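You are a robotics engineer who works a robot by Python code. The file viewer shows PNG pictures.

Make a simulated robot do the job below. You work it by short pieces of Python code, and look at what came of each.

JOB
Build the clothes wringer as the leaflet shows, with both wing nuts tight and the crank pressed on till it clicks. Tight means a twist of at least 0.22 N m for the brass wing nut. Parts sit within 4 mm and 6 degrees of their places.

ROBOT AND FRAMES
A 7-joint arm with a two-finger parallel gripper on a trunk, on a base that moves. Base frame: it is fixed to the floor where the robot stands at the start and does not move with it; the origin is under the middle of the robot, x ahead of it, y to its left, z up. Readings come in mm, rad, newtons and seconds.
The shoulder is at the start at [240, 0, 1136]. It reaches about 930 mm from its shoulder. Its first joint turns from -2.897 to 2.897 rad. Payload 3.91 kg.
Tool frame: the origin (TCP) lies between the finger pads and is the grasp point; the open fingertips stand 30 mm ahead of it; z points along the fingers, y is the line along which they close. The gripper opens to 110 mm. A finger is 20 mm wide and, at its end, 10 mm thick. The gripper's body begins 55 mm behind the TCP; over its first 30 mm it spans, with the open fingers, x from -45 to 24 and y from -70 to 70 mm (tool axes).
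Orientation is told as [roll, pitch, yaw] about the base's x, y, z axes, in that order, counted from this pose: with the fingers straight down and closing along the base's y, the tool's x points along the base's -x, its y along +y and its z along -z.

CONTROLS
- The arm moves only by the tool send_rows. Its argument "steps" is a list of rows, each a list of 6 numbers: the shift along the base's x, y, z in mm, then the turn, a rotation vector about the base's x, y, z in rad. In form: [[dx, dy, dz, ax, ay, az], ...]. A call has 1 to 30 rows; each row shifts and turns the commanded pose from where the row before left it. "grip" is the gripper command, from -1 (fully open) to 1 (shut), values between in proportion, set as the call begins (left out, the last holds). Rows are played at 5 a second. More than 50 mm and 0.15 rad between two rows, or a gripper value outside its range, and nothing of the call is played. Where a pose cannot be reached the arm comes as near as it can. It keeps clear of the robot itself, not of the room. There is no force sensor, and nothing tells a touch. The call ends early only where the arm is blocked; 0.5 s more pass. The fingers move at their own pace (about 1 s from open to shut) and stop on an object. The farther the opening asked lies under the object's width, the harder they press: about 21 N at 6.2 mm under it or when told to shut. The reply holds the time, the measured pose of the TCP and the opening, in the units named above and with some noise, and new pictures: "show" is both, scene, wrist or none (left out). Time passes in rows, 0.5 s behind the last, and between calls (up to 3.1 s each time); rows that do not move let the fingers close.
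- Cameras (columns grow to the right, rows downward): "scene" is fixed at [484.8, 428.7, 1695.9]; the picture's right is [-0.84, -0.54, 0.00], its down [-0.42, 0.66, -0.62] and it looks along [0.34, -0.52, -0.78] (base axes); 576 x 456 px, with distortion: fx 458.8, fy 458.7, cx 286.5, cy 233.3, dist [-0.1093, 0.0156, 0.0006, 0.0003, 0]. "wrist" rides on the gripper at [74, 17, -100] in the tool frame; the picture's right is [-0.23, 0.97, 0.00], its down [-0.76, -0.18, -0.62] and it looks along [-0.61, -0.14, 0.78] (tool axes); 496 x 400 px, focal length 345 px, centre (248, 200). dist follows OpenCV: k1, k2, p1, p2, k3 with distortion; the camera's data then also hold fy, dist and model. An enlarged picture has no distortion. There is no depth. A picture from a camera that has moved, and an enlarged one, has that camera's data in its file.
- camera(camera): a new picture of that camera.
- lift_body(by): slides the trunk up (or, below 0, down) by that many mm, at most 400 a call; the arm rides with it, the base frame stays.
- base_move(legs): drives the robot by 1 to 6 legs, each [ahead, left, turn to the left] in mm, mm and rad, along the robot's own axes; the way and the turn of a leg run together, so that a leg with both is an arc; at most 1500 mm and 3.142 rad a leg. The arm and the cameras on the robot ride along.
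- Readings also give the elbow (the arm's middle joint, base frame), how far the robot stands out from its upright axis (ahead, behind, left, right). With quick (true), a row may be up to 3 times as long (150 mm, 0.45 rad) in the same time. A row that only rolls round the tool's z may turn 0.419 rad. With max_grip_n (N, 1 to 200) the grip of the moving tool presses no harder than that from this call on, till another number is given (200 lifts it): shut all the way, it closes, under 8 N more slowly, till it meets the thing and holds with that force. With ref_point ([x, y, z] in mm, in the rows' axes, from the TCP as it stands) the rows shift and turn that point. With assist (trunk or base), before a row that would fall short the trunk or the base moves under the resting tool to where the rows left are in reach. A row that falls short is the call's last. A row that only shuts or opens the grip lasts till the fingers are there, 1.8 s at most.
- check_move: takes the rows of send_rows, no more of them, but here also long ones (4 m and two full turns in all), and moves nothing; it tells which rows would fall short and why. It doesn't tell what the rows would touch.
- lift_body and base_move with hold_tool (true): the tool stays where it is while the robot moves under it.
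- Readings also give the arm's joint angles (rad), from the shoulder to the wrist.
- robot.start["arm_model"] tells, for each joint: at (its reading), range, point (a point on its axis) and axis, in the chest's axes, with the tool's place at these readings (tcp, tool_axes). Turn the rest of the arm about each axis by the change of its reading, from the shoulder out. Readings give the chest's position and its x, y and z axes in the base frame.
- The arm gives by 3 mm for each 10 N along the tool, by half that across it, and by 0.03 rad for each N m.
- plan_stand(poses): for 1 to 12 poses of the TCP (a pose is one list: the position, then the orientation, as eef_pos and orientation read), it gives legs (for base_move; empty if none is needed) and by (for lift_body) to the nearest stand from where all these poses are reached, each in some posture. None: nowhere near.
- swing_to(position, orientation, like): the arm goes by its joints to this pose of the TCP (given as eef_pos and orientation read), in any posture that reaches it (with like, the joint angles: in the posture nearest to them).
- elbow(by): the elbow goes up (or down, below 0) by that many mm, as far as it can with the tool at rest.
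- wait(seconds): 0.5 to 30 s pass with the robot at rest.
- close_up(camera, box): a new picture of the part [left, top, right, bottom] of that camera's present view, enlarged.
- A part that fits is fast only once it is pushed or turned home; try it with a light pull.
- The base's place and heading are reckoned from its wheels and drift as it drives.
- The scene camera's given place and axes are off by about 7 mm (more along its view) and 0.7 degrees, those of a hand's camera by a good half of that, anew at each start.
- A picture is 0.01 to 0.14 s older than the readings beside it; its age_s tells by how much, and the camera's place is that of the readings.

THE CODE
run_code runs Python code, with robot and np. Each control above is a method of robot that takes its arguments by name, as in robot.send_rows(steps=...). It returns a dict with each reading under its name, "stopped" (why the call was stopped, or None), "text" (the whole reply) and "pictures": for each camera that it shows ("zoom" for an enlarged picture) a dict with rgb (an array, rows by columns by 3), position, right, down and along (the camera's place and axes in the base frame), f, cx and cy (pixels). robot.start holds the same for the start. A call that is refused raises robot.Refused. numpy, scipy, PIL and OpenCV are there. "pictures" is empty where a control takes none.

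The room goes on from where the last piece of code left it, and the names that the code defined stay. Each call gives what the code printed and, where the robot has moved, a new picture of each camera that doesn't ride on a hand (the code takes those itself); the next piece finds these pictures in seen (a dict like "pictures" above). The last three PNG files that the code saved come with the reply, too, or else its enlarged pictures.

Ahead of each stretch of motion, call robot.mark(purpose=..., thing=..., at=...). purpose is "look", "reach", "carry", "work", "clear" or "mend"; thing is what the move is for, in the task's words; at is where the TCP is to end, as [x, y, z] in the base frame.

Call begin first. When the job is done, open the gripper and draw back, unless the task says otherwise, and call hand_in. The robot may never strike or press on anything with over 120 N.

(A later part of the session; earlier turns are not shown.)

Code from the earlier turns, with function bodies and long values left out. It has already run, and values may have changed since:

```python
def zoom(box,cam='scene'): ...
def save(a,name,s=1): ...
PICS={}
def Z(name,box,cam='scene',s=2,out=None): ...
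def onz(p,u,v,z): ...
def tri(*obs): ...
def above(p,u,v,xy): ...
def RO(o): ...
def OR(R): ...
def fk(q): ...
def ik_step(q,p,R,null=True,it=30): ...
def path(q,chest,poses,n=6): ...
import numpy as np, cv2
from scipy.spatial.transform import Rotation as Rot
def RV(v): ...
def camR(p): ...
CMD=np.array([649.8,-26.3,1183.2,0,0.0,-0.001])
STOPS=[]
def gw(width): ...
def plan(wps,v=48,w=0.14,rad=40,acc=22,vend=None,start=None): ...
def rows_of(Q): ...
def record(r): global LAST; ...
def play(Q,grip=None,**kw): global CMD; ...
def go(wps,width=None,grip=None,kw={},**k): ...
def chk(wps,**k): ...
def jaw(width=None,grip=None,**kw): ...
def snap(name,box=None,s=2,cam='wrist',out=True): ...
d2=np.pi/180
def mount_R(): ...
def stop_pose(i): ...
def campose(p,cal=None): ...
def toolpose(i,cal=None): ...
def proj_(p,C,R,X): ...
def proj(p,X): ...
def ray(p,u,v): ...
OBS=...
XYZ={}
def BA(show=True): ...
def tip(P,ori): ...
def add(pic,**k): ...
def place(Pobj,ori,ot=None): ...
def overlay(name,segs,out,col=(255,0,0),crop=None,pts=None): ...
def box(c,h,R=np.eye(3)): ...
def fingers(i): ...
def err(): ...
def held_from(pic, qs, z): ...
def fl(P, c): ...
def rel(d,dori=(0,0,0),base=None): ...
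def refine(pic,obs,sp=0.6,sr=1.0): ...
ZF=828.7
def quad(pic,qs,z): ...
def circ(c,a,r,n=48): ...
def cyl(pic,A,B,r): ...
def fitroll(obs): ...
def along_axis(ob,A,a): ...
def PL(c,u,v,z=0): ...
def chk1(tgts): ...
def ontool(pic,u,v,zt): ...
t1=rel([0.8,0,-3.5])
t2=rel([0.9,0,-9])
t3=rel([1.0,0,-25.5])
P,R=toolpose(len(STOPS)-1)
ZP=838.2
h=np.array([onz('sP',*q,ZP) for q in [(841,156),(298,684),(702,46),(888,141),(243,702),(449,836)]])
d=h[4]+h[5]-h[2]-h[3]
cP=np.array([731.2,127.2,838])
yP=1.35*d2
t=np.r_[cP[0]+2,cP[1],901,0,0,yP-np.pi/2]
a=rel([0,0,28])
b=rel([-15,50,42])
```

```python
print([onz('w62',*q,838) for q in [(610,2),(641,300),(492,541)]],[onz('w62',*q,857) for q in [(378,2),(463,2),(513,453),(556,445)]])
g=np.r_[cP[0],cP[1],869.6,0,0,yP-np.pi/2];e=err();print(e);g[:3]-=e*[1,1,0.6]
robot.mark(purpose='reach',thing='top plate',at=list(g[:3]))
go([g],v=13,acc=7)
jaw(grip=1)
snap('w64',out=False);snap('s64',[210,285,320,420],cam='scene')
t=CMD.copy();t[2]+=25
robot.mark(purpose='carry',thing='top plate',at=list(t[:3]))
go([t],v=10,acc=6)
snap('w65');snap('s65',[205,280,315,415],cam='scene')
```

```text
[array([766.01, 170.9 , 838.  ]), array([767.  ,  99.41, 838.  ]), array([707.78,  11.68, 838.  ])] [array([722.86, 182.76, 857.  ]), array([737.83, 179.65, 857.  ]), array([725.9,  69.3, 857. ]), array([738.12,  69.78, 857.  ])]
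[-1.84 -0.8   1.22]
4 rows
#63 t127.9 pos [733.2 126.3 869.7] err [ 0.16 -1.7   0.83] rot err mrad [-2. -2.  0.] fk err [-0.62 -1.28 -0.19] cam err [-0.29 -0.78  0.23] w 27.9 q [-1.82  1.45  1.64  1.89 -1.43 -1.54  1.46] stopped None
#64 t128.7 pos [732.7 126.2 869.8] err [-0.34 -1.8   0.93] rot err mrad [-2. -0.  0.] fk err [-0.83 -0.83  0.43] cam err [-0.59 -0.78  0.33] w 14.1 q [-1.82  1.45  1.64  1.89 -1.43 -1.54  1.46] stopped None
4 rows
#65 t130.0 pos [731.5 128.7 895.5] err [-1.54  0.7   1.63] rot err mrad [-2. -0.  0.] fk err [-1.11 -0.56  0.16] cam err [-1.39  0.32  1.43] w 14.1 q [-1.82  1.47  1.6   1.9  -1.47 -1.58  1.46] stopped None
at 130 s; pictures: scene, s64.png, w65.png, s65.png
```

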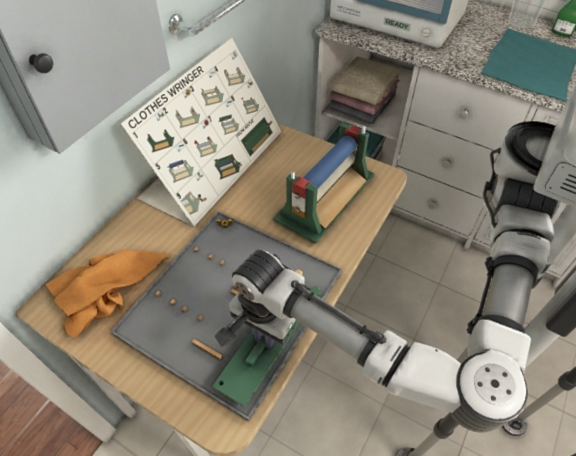

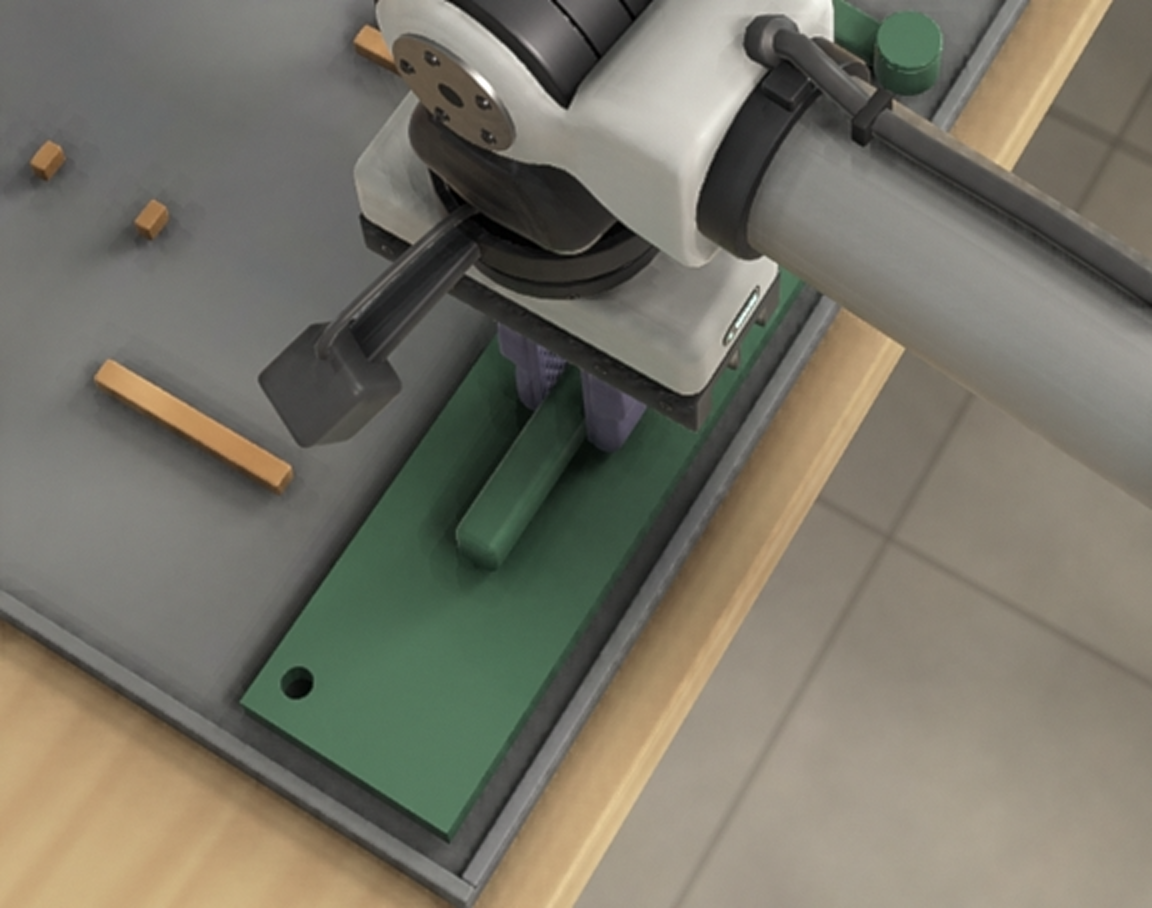

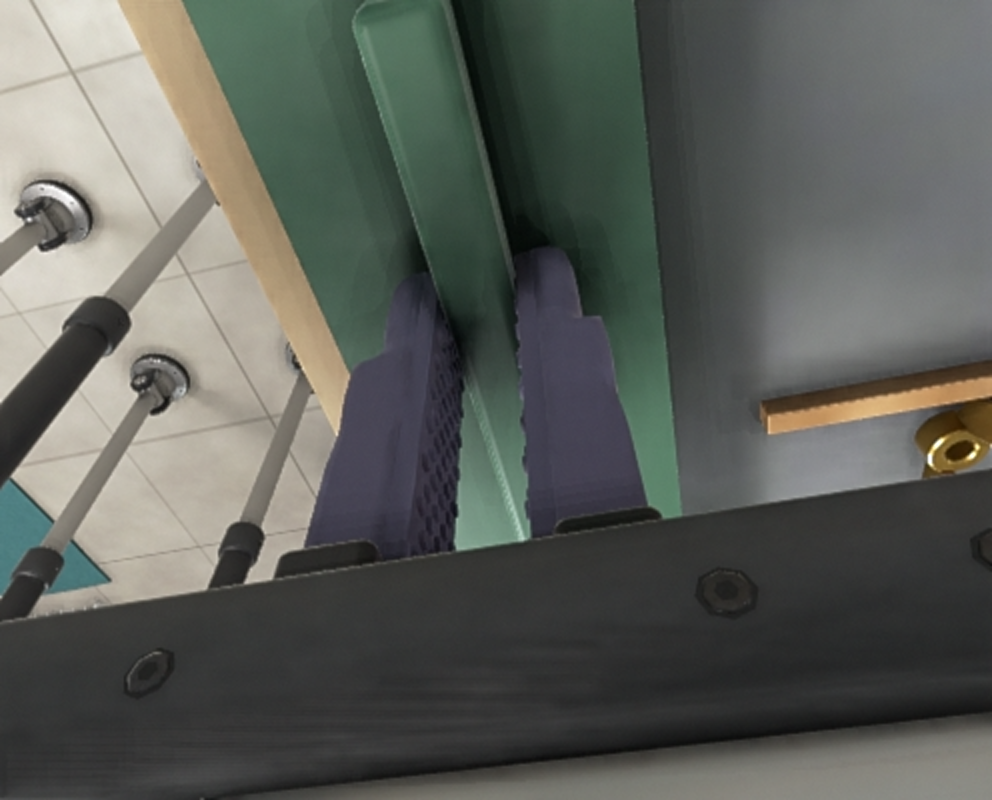

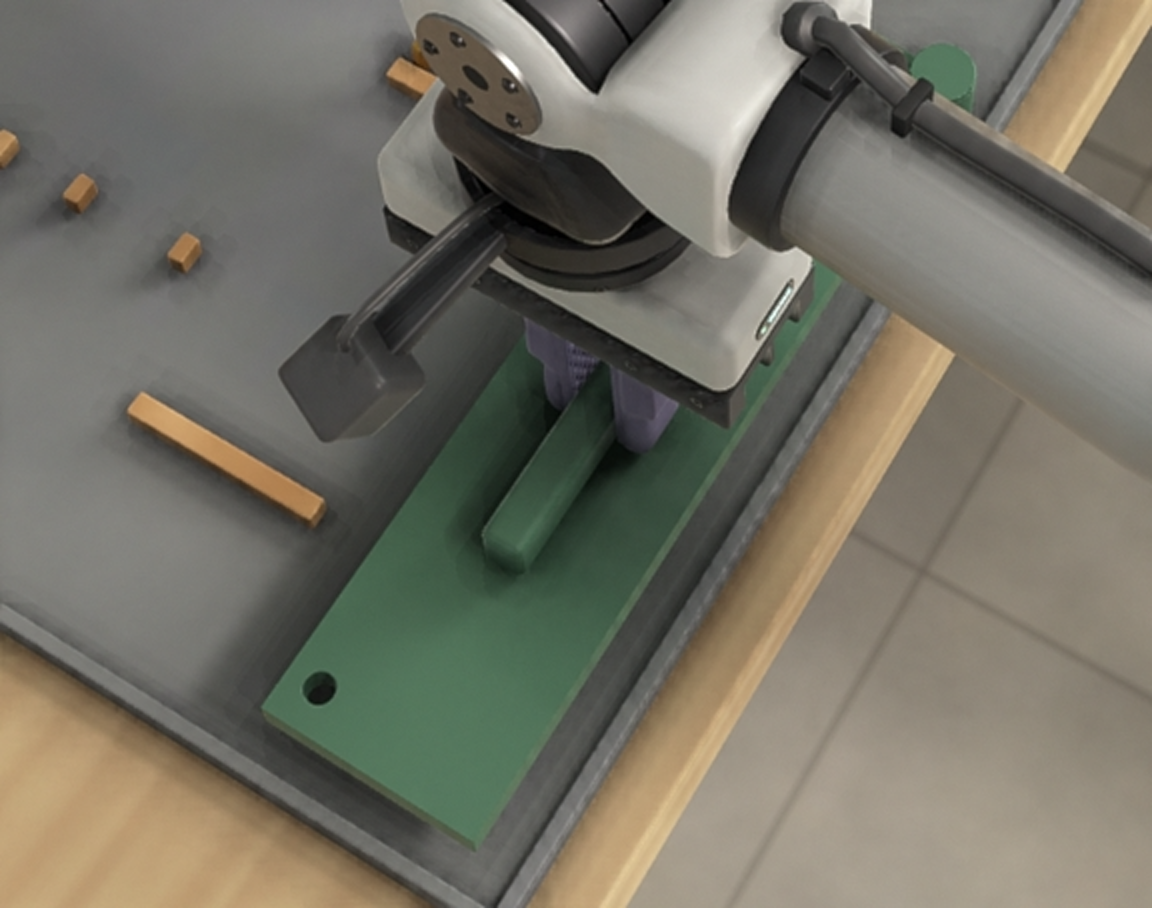

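```python
P,R=toolpose(64);PTt=R.T@(np.array([731.5,127.3,838])-P);print(PTt)
zt=PTt[2]
def edge_pts(pic,p0,p1,n=12,wd=8):
    p=PICS[pic];s=p['s'];g=cv2.GaussianBlur(p['rgb'].astype(np.float32),(0,0),0.7)
    p0=np.array(p0,float)/s;p1=np.array(p1,float)/s;d=(p1-p0)/np.linalg.norm(p1-p0);nn=np.array([-d[1],d[0]]);out=[]
    from scipy.ndimage import map_coordinates
    ts=np.arange(-wd/s,wd/s+.01,.1)
    for f in np.linspace(0,1,n):
        q=p0+(p1-p0)*f+np.outer(ts,nn);pr=np.array([map_coordinates(g[...,c],[q[:,1]-.5,q[:,0]-.5],order=3) for c in range(3)])
        gr=np.linalg.norm(np.gradient(pr,axis=1),axis=0);out.append(q[np.argmax(gr)]*s)
    return np.array(out)
for pic in ('w64','w65'):
  for a,b in [((638,20),(680,490)),((195,20),(335,340))]:
    e=edge_pts(pic,a,b);T=np.array([ontool(pic,*q,zt) for q in e]);k=np.polyfit(T[:,0],T[:,1],1);print(pic,'slope mrad',k[0]*1000,'y0',k[1],'rms',np.std(T[:,1]-np.polyval(k,T[:,0])),T[[0,-1],0])
P,R=toolpose(65);Rp=R@np.array([[0,1,0],[1,0,0],[0,0,-1.]]).T
print(Rp)
cp=P+R@PTt
sg=box(cp-[0,0,4.5],[35.7,127.8,4.5],Rp)+[circ(cp+Rp@[25,115,0],[0,0,1],5)]
overlay('s65',sg,'a.png')
a=PICS['w64']['rgb'].astype(float);b=PICS['w65']['rgb'].astype(float);save(np.clip(128+3*(b-a),0,255).astype(np.uint8),'b.png',2)
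```

```text
[ 0.73 -1.03 31.55]
w64 slope mrad 0.0364040374764972 y0 35.792790184421236 rms 0.01790040480757592 [ 45.99 -67.48]
w64 slope mrad 1.7184415367295027 y0 -36.0116069581275 rms 0.025504726335311024 [62.41 -2.1 ]
w65 slope mrad -0.1270026317130184 y0 35.77326305560131 rms 0.014648376231603267 [ 46.   -67.48]
w65 slope mrad -0.09324818254989425 y0 -35.87091704188827 rms 0.03298954603135295 [62.4  -2.07]
[[ 1.   -0.02 -0.  ]
 [ 0.02  1.    0.  ]
 [ 0.   -0.    1.  ]]
at 130 s; pictures: a.png, b.png
```

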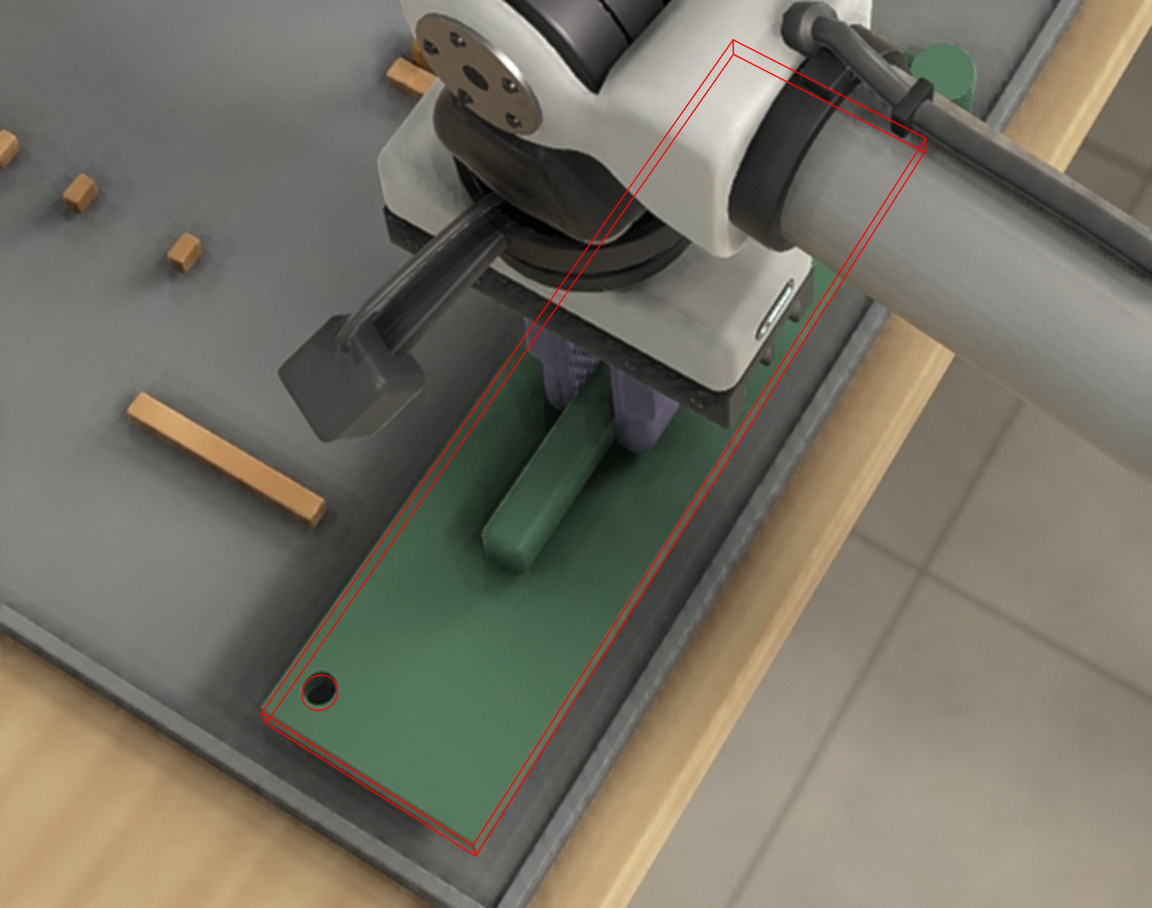

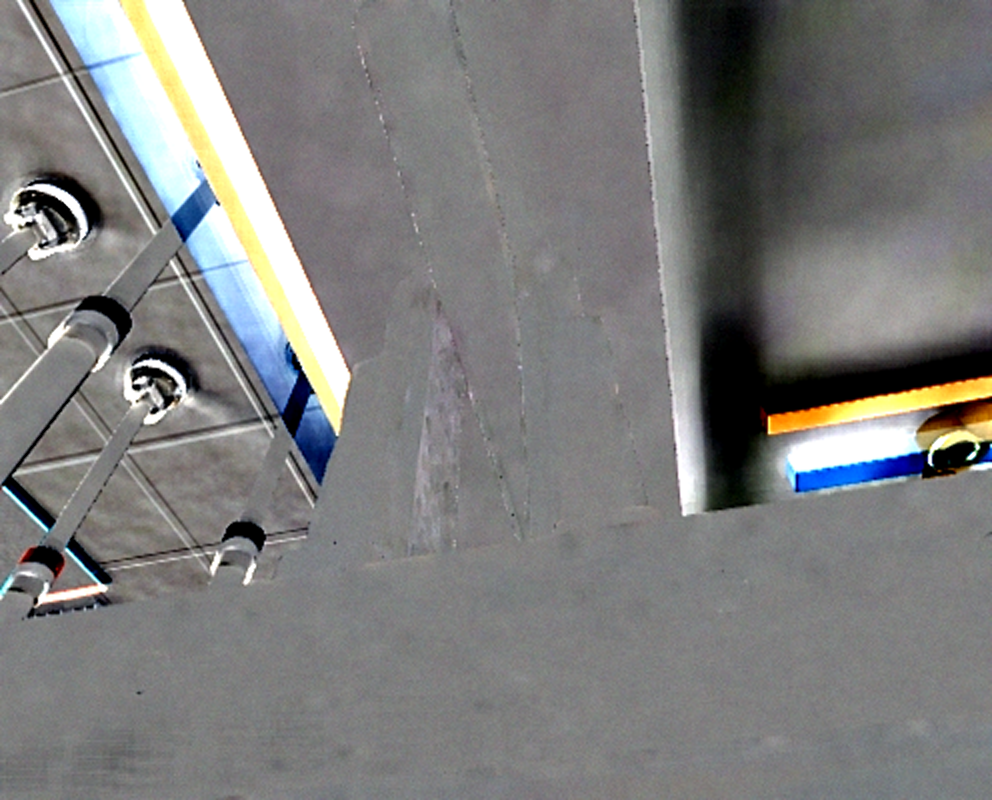

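```python
PTt=np.array([0.3,-0.05,31.55])
cS=(XYZ['studL']+XYZ['studR'])/2;d=XYZ['studL']-XYZ['studR'];print(cS,np.linalg.norm(d),(np.arctan2(-d[0],d[1])+np.arctan2(50,230))/d2)
oriP=[0,0,-3.72*d2-np.pi/2]
t=place([cS[0],cS[1],989+4.5+9.3],oriP,PTt);print(t);t[:3]-=[-2.0,-0.3,0]
robot.mark(purpose='carry',thing='top plate',at=list(t[:3]))
a=CMD.copy();a[2]=1000;a[1]-=10
go([a,np.r_[775,-25,1052,oriP],np.r_[t[:2],1052,oriP],t],rad=[45,50,17],v=[30,38,40,10],acc=10)
snap('s66',[262,95,382,225],cam='scene');snap('w66')
```

```text
[ 836.3  -307.66  989.08] 235.96335355935483 -3.7082428868622603
[ 836.33 -307.97 1034.35    0.      0.     -1.64]
19 rows
#66 t134.1 pos [ 837.6 -308.7 1034.8] err [-0.73 -1.03  0.45] rot err mrad [2. 1. 5.] fk err [-1.54 -2.42  1.4 ] cam err [-1.59 -1.28  1.35] w 14.1 q [-0.88  1.83  1.44  2.06 -1.86 -1.56  0.44] stopped None
at 134 s; pictures: scene, s66.png, w66.png
```

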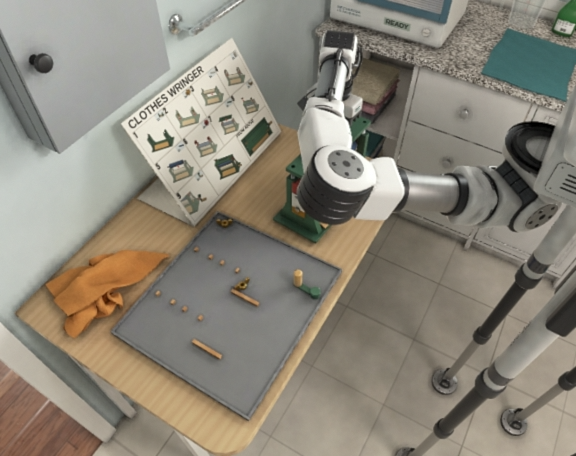

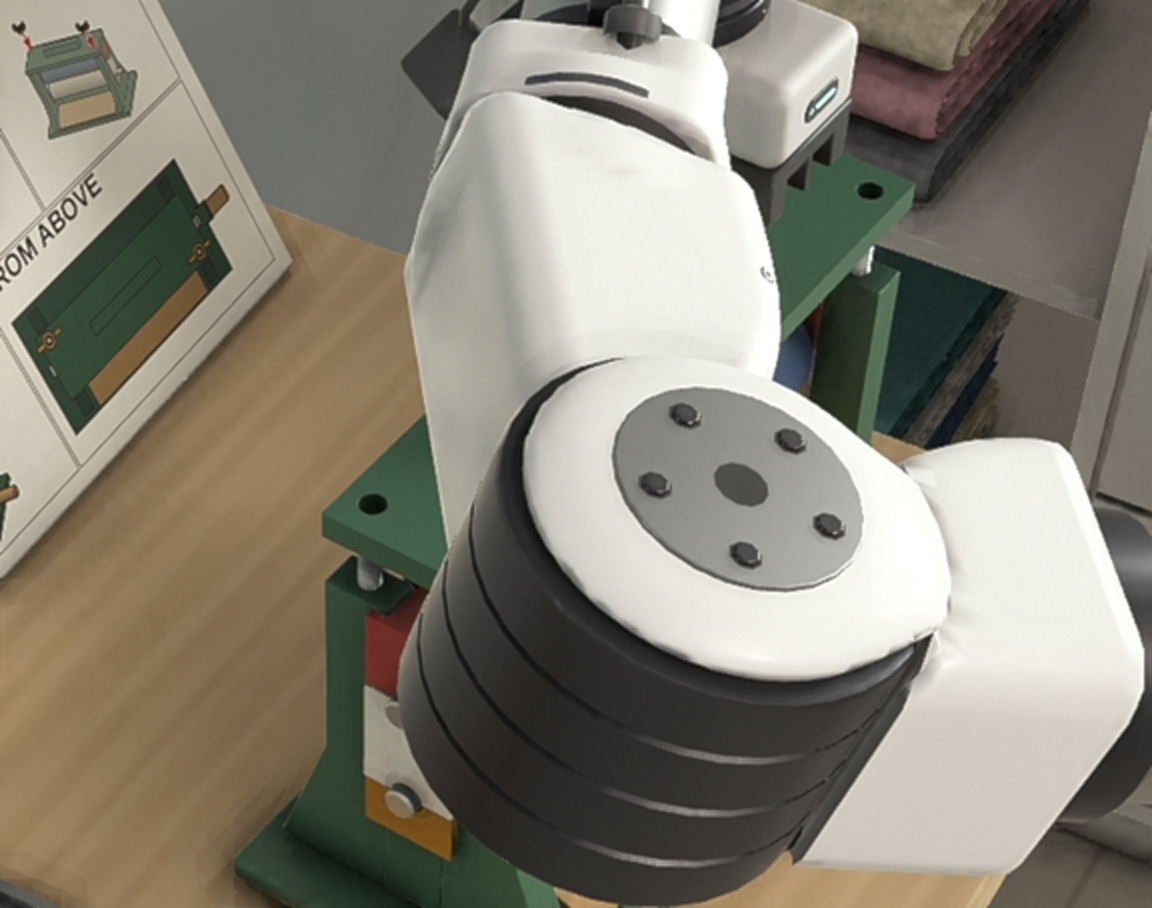

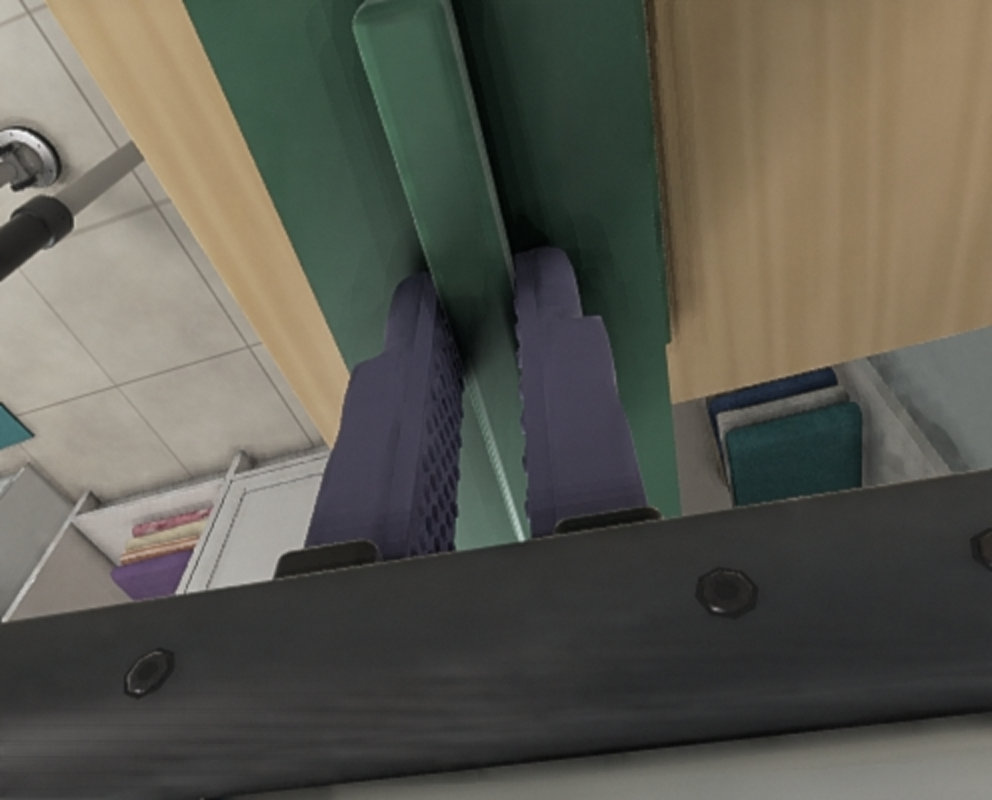

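```python
P,R=toolpose(66);cp=P+R@PTt;Rp=R@np.array([[0,1,0],[1,0,0],[0,0,-1.]]).T
hL=cp+Rp@[25,115,0];hR=cp+Rp@[-25,-115,0];print('model',fl(hL,XYZ['studL']),fl(hR,XYZ['studR']))
snap('s66L',[272,148,312,188],cam='scene');snap('s66R',[342,103,382,143],cam='scene')
for nm,h,s in (('s66L',hL,'studL'),('s66R',hR,'studR')):
    S=XYZ[s];overlay(nm,[circ([S[0],S[1],h[2]],[0,0,1],4.9)]+cyl(nm,S-[0,0,20],S,4)[0:1]+cyl(nm,S-[0,0,20],S,4)[2:],nm+'.png')
```

```text
model [ 0.45 -1.14 14.58] [ 1.54 -0.77 14.59]
at 134 s; pictures: s66L.png, s66R.png
```

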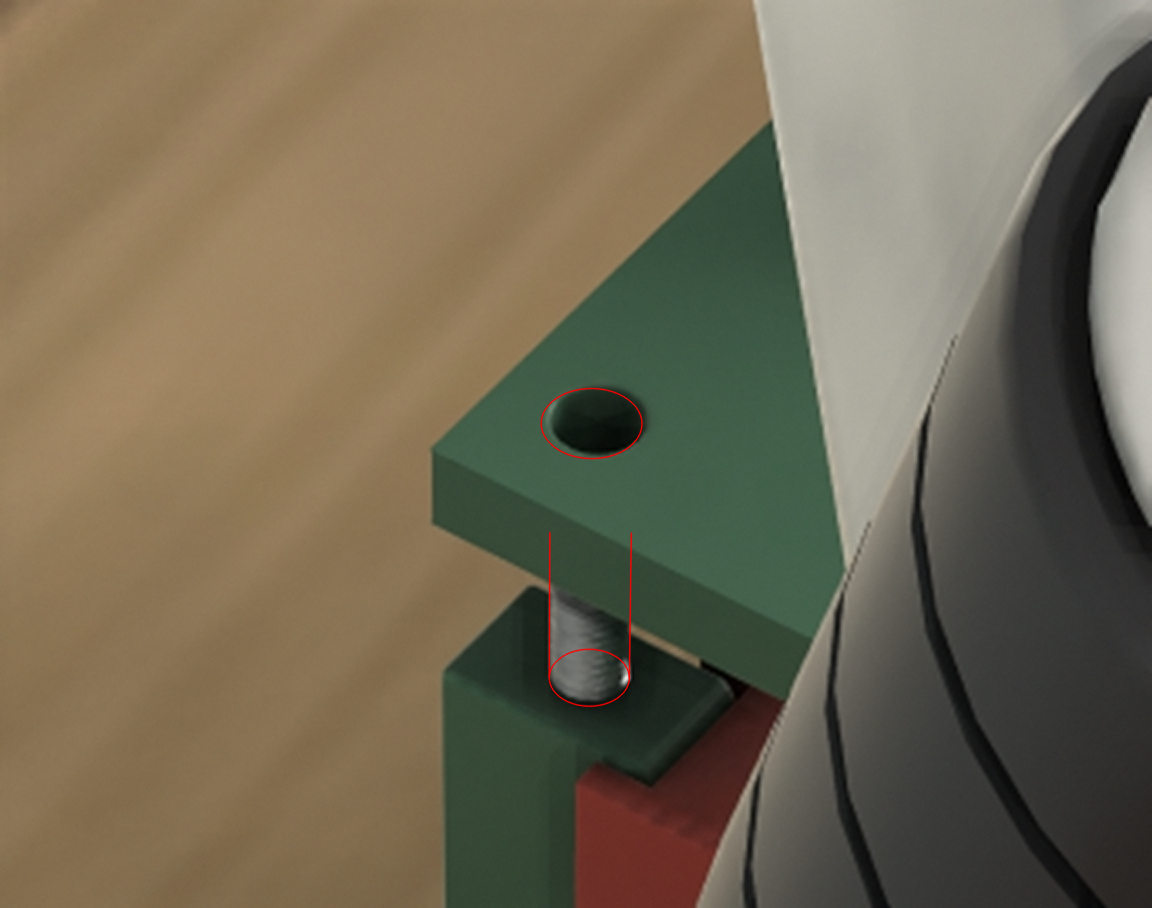

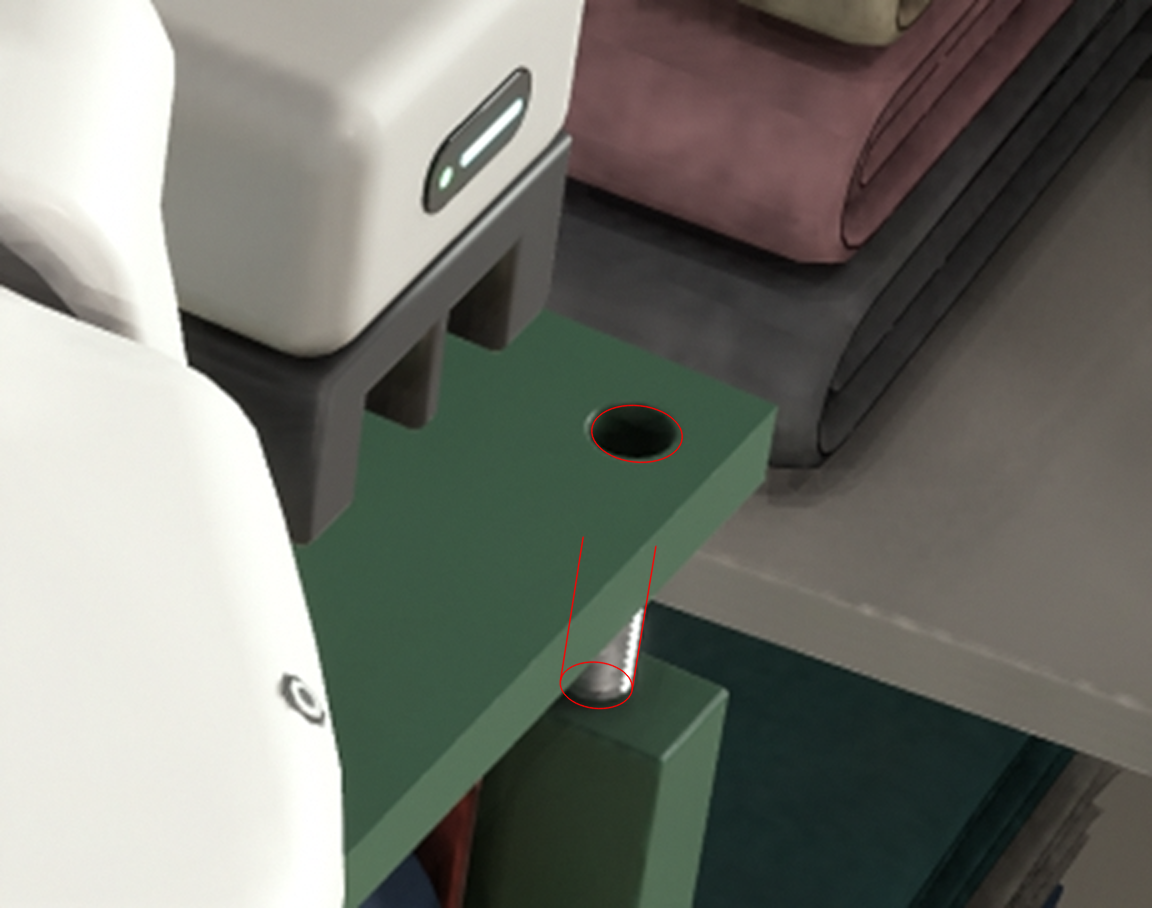

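```python
t1=rel([-0.3,0.4,-3],(0,0,-0.002));t2=rel([-0.3,0.4,-11],(0,0,-0.002))
robot.mark(purpose='carry',thing='top plate',at=[836.3,-307.9,1010])
go([t1,t2],v=[3,4],acc=4,rad=1)
snap('s67',[262,95,382,225],cam='scene');snap('w67',out=False)
a=PICS['w66']['rgb'].astype(float);b=PICS['w67']['rgb'].astype(float);save(np.clip(128+3*(b-a),0,255).astype(np.uint8),'b.png',1)
```

```text
4 rows
#67 t135.3 pos [ 836.4 -307.7 1023.3] err [-1.66 -0.45 -0.05] rot err mrad [ 2.  1. -1.] fk err [-1.39 -2.43  0.86] cam err [-0.87 -2.05  1.05] w 14.1 q [-0.88  1.81  1.46  2.07 -1.84 -1.55  0.44] stopped None
at 135 s; pictures: scene, s67.png, b.png
```

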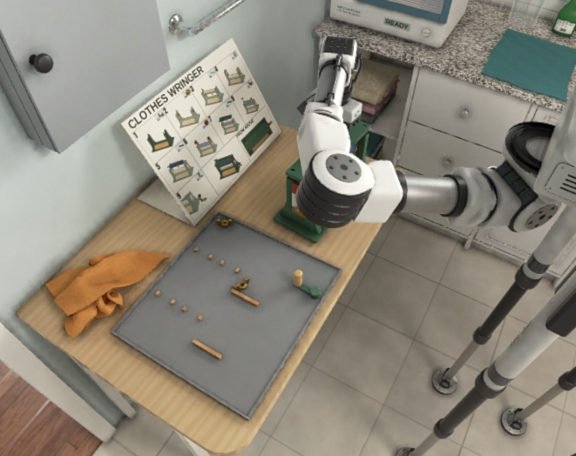

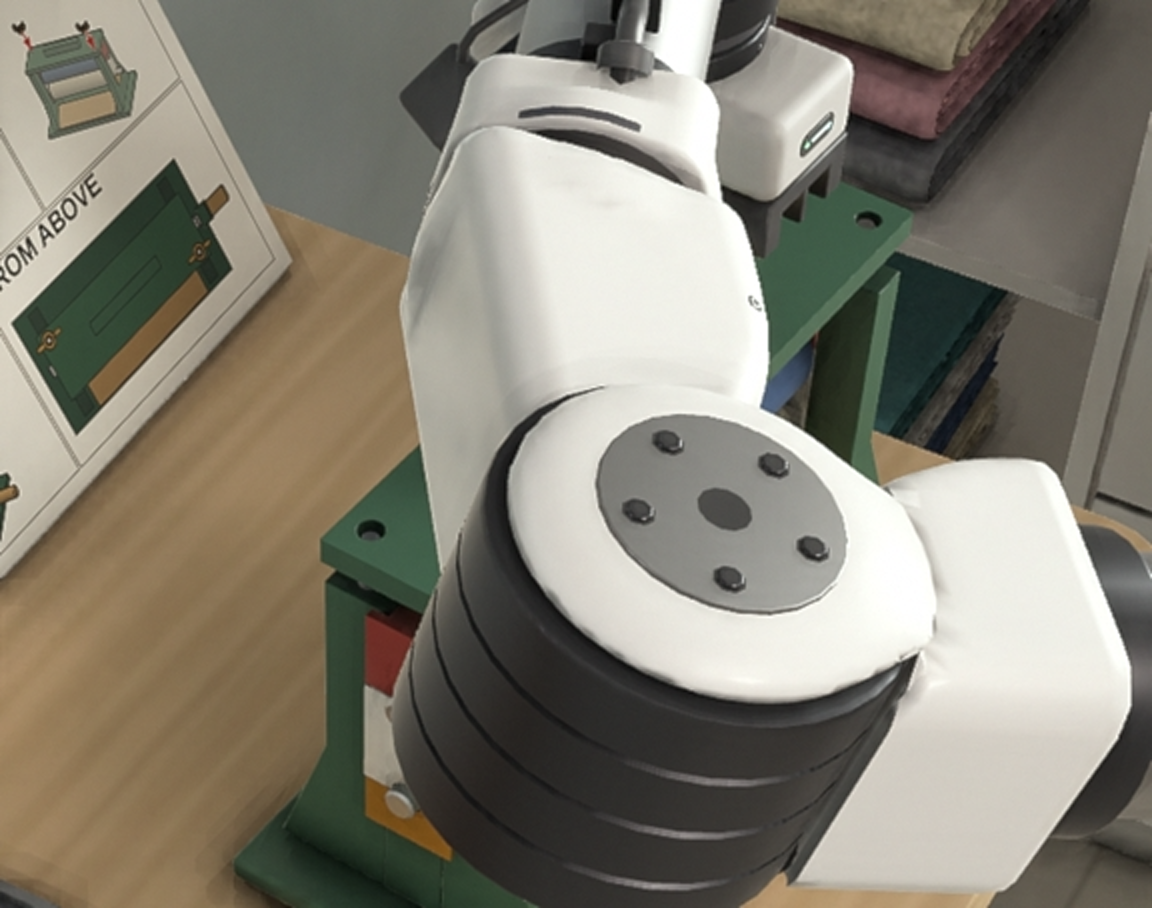

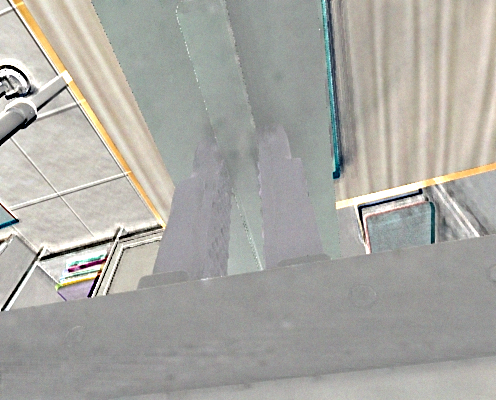

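```python
go([rel([0,0.2,-14.2])],v=6,acc=4)
robot.mark(purpose='clear',thing='top plate',at=list(CMD[:3]))
jaw(32)
snap('s69',[262,95,382,225],cam='scene');snap('sNB',[224,270,260,300],cam='scene');snap('sNA',[207,206,243,236],cam='scene')
```

```text
4 rows
#68 t136.2 pos [ 837.5 -308.4 1011.4] err [-0.57 -1.35  2.25] rot err mrad [ 1.  1. -1.] fk err [-0.68 -2.35  3.13] cam err [-0.88 -0.95  2.05] w 14.1 q [-0.88  1.79  1.48  2.08 -1.81 -1.54  0.44] stopped None
#69 t137.0 pos [ 835.1 -306.9 1009.2] err [-2.97  0.15  0.05] rot err mrad [ 1.  1. -1.] fk err [-1.41 -1.71  1.33] cam err [-1.08 -2.45  2.25] w 31.4 q [-0.88  1.79  1.48  2.08 -1.81 -1.54  0.44] stopped None
at 137 s; pictures: scene, s69.png, sNB.png, sNA.png
```

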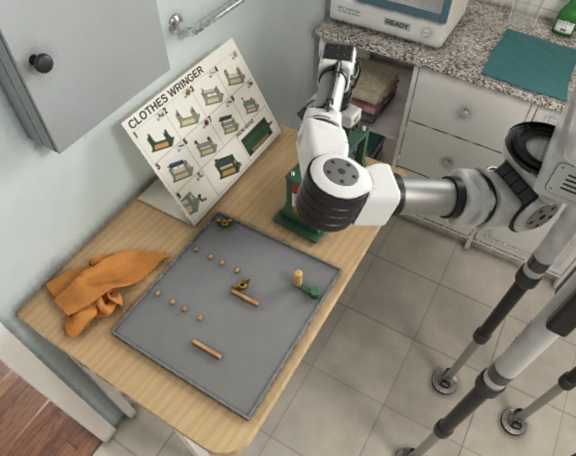

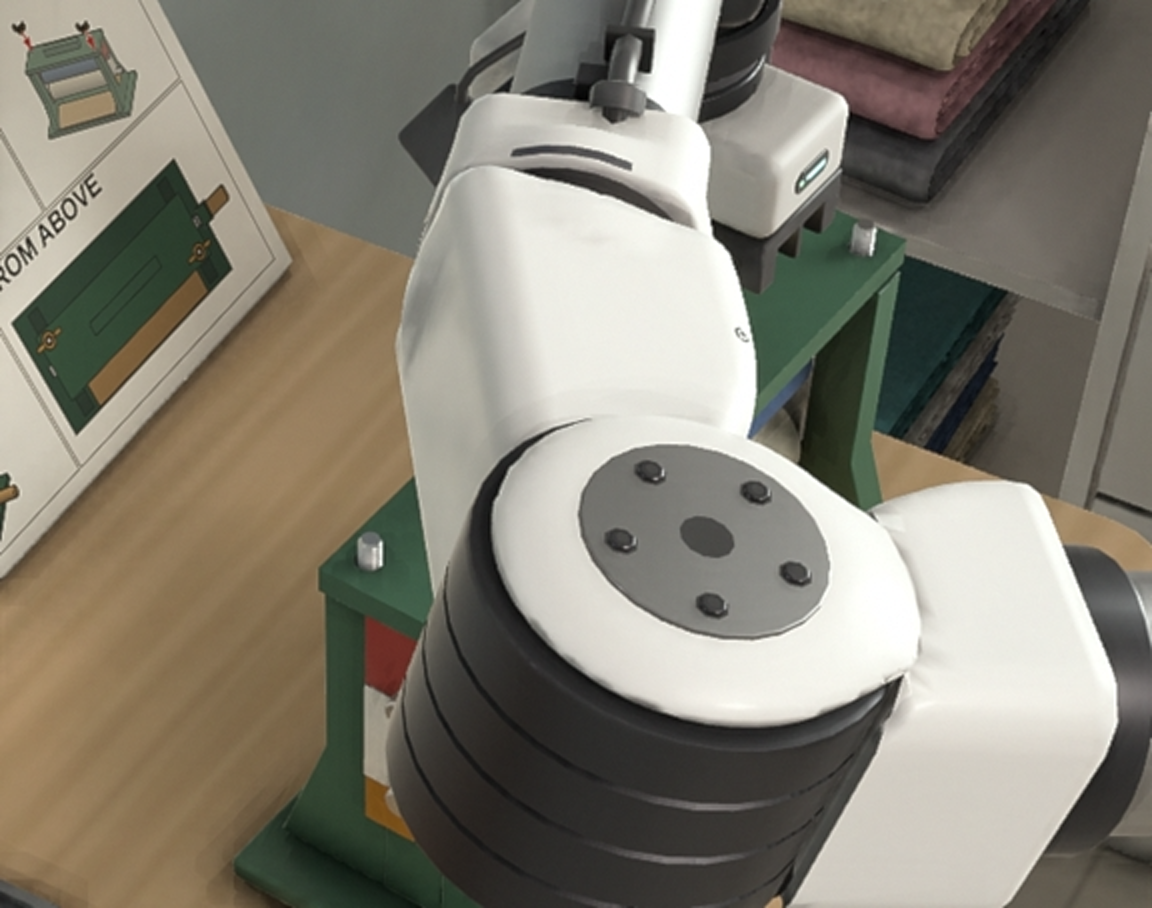

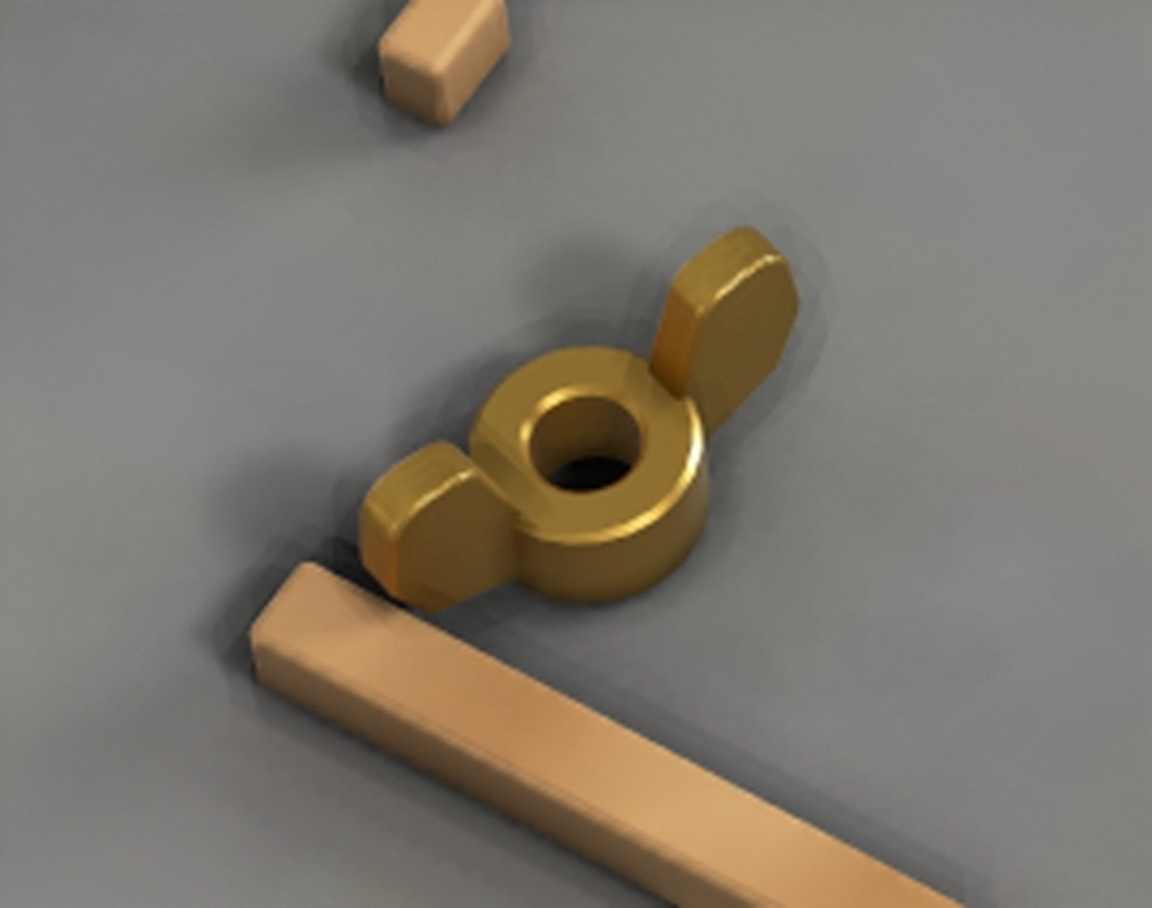

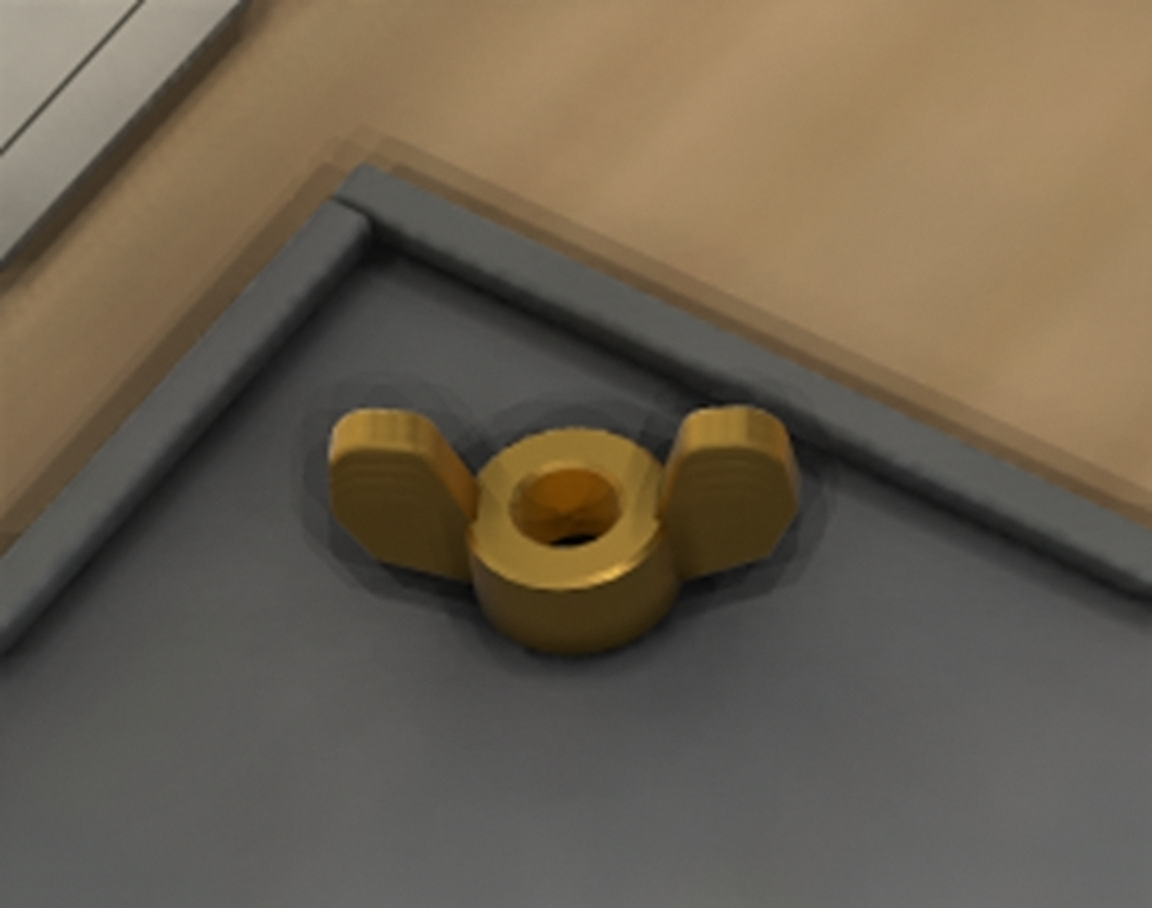

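```python
def onplane(pic,u,v,P0,n):
    C,d=ray(pic,u,v);return C+d*((P0-C)@n)/(d@n)
for z in (837.7,838.7):
    nA=onz('sNA',566,505,z);nB=onz('sNB',586,440,z);print(z,nA,nB,np.linalg.norm(onz('sNB',470,440,z)-onz('sNB',703,440,z))/2,np.linalg.norm(onz('sNB',528,443,z)-onz('sNB',642,440,z))/2)
    print('  bottom front',onz('sNA',575,655,ZF),onz('sNA',566,589,z),onz('sNB',590,604,ZF),onz('sNB',586,545,z))
nA=onz('sNA',566,505,838.3);nB=onz('sNB',586,440,838.3)
a=onz('sNA',378,428,848);b=onz('sNA',738,426,848);uA=(a-b)/np.linalg.norm(a-b);print('A dir',np.arctan2(uA[1],uA[0])/d2,(a+b)/2)
a=onz('sNB',415,474,848);b=onz('sNB',730,258,848);uB=(a-b)/np.linalg.norm(a-b);print('B dir',np.arctan2(uB[1],uB[0])/d2,(a+b)/2)
n=np.array([-uA[1],uA[0],0])
for q in [(468,580),(378,560),(332,505),(330,470),(350,447),(410,445),(435,462),(470,522),(682,580),(770,555),(797,500),(790,465),(765,445),(705,447),(662,520)]:
    X=onplane('sNA',*q,nA+2*n,n)-nA;print(q,round(X@uA,1),round(X[2]+838.3-ZF,1))
print('rim right inner',onz('sNA',700,365,832),onz('sNA',1150,580,832),'bar',onz('sNB',306,561,835),onz('sNB',250,632,835),onz('sNB',960,905,835))
```

```text
837.7 [997.36 -87.57 837.7 ] [857.18  33.5  837.7 ] 8.964183988176538 4.3792093599748325
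  bottom front [992.01 -80.1  828.7 ] [991.77 -80.16 837.7 ] [852.16  41.19 828.7 ] [851.69  41.15 837.7 ]
838.7 [996.77 -86.96 838.7 ] [856.75  33.96 838.7 ] 8.953797134934765 4.374135144073353
  bottom front [992.01 -80.1  828.7 ] [991.18 -79.57 838.7 ] [852.16  41.19 828.7 ] [851.26  41.6  838.7 ]
A dir 32.488017660099125 [997.01 -87.85 848.  ]
B dir 72.43391080529203 [857.45  33.36 848.  ]
(468, 580) 9.1 2.0
(378, 560) 16.4 4.8
(332, 505) 19.4 12.2
(330, 470) 19.0 16.8
(350, 447) 17.0 19.9
(410, 445) 11.9 20.1
(435, 462) 10.0 17.8
(470, 522) 8.0 9.8
(682, 580) -9.2 1.9
(770, 555) -17.1 5.2
(797, 500) -20.1 12.5
(790, 465) -20.0 17.2
(765, 445) -18.1 19.8
(705, 447) -13.0 19.6
(662, 520) -8.4 9.9
rim right inner [1000.42 -109.77  832.  ] [ 953.42 -110.86  832.  ] bar [870.18  52.5  835.  ] [870.05  59.86 835.  ] [810.58  50.59 835.  ]
at 137 s; pictures: none, as the robot has not moved
```

```python
nB=np.array([857.2,33.5,837.7]);nA=np.array([997.3,-87.6,837.7])
t=np.r_[nB[0]+2,nB[1],890,0,0,(72.4-90)*d2]
robot.mark(purpose='reach',thing='wing nut',at=list(t[:3]))
a=rel([0,0,25]);b=rel([0,50,40]);b[5]+=0.1
go([a,b,np.r_[850,-100,1040,0,0,-0.85],np.r_[t[:2],960,t[3:]],t],rad=[10,20,60,45],v=[30,48,48,48,30],width=50)
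snap('w70a',[160,40,330,190]);snap('s70',[262,95,382,225],cam='scene')
```

```text
15 rows
#70 t140.4 pos [856.6  33.2 889.8] err [-2.6 -0.3 -0.2] rot err mrad [-0. -4. -4.] fk err [-3.8   0.14 -0.81] cam err [-3.1  -0.28  1.3 ] w 49.6 q [-1.43  1.67  1.75  1.78 -1.63 -1.38 -0.03] stopped None
at 140 s; pictures: scene, w70a.png, s70.png
```

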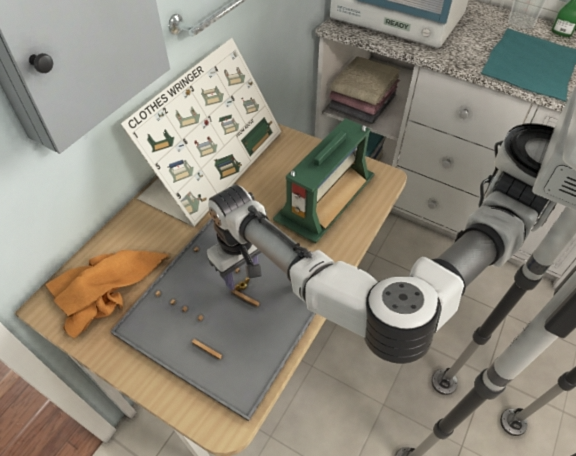

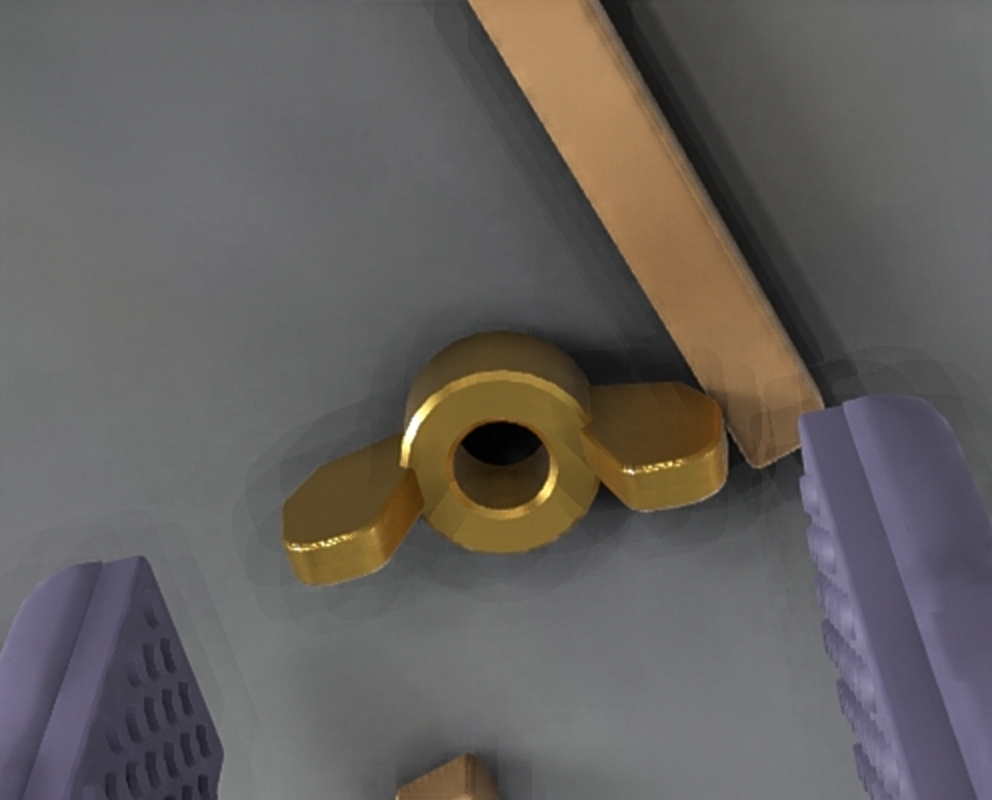

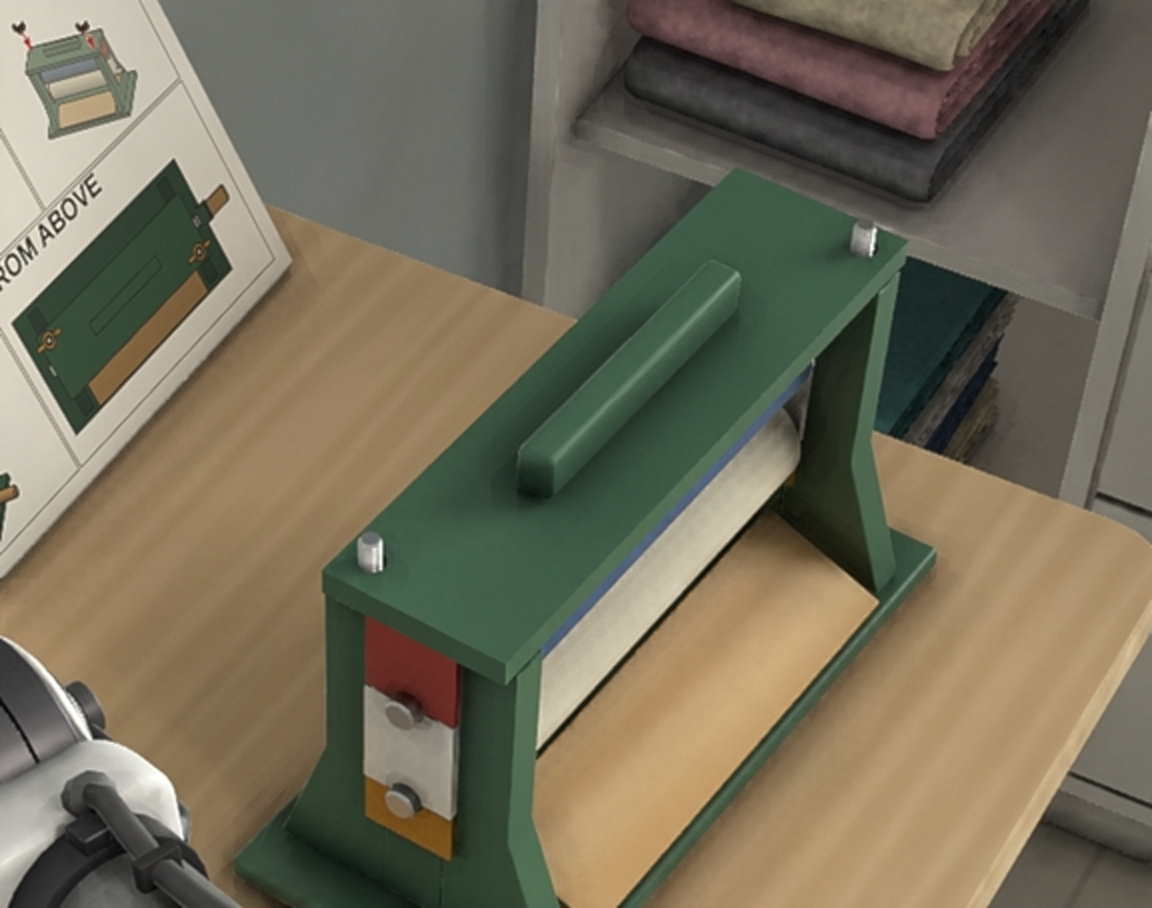

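```python
print(tri(('w70a',757,468),('sNB',306,561)),tri(('w70a',503,470),('sNB',586,440)))
c=onz('w70a',503,470,837.7);a=onz('w70a',292,546,848.7);b=onz('w70a',712,455,848.7);ang=np.arctan2(b[1]-a[1],b[0]-a[0]);print(c,ang/d2)
print('bar bottom',onz('sNB',257,680,ZF),above('sNB',250,632,onz('sNB',257,680,ZF)))
```

```text
(array([869.8 ,  52.72, 835.31]), array([0.22, 0.22])) (array([856.87,  33.73, 838.14]), array([0.11, 0.11]))
[856.93  33.63 837.7 ] 72.63424510537125
bar bottom [869.85  60.28 828.7 ] [869.73  60.17 835.72]
at 140 s; pictures: none, as the robot has not moved
```

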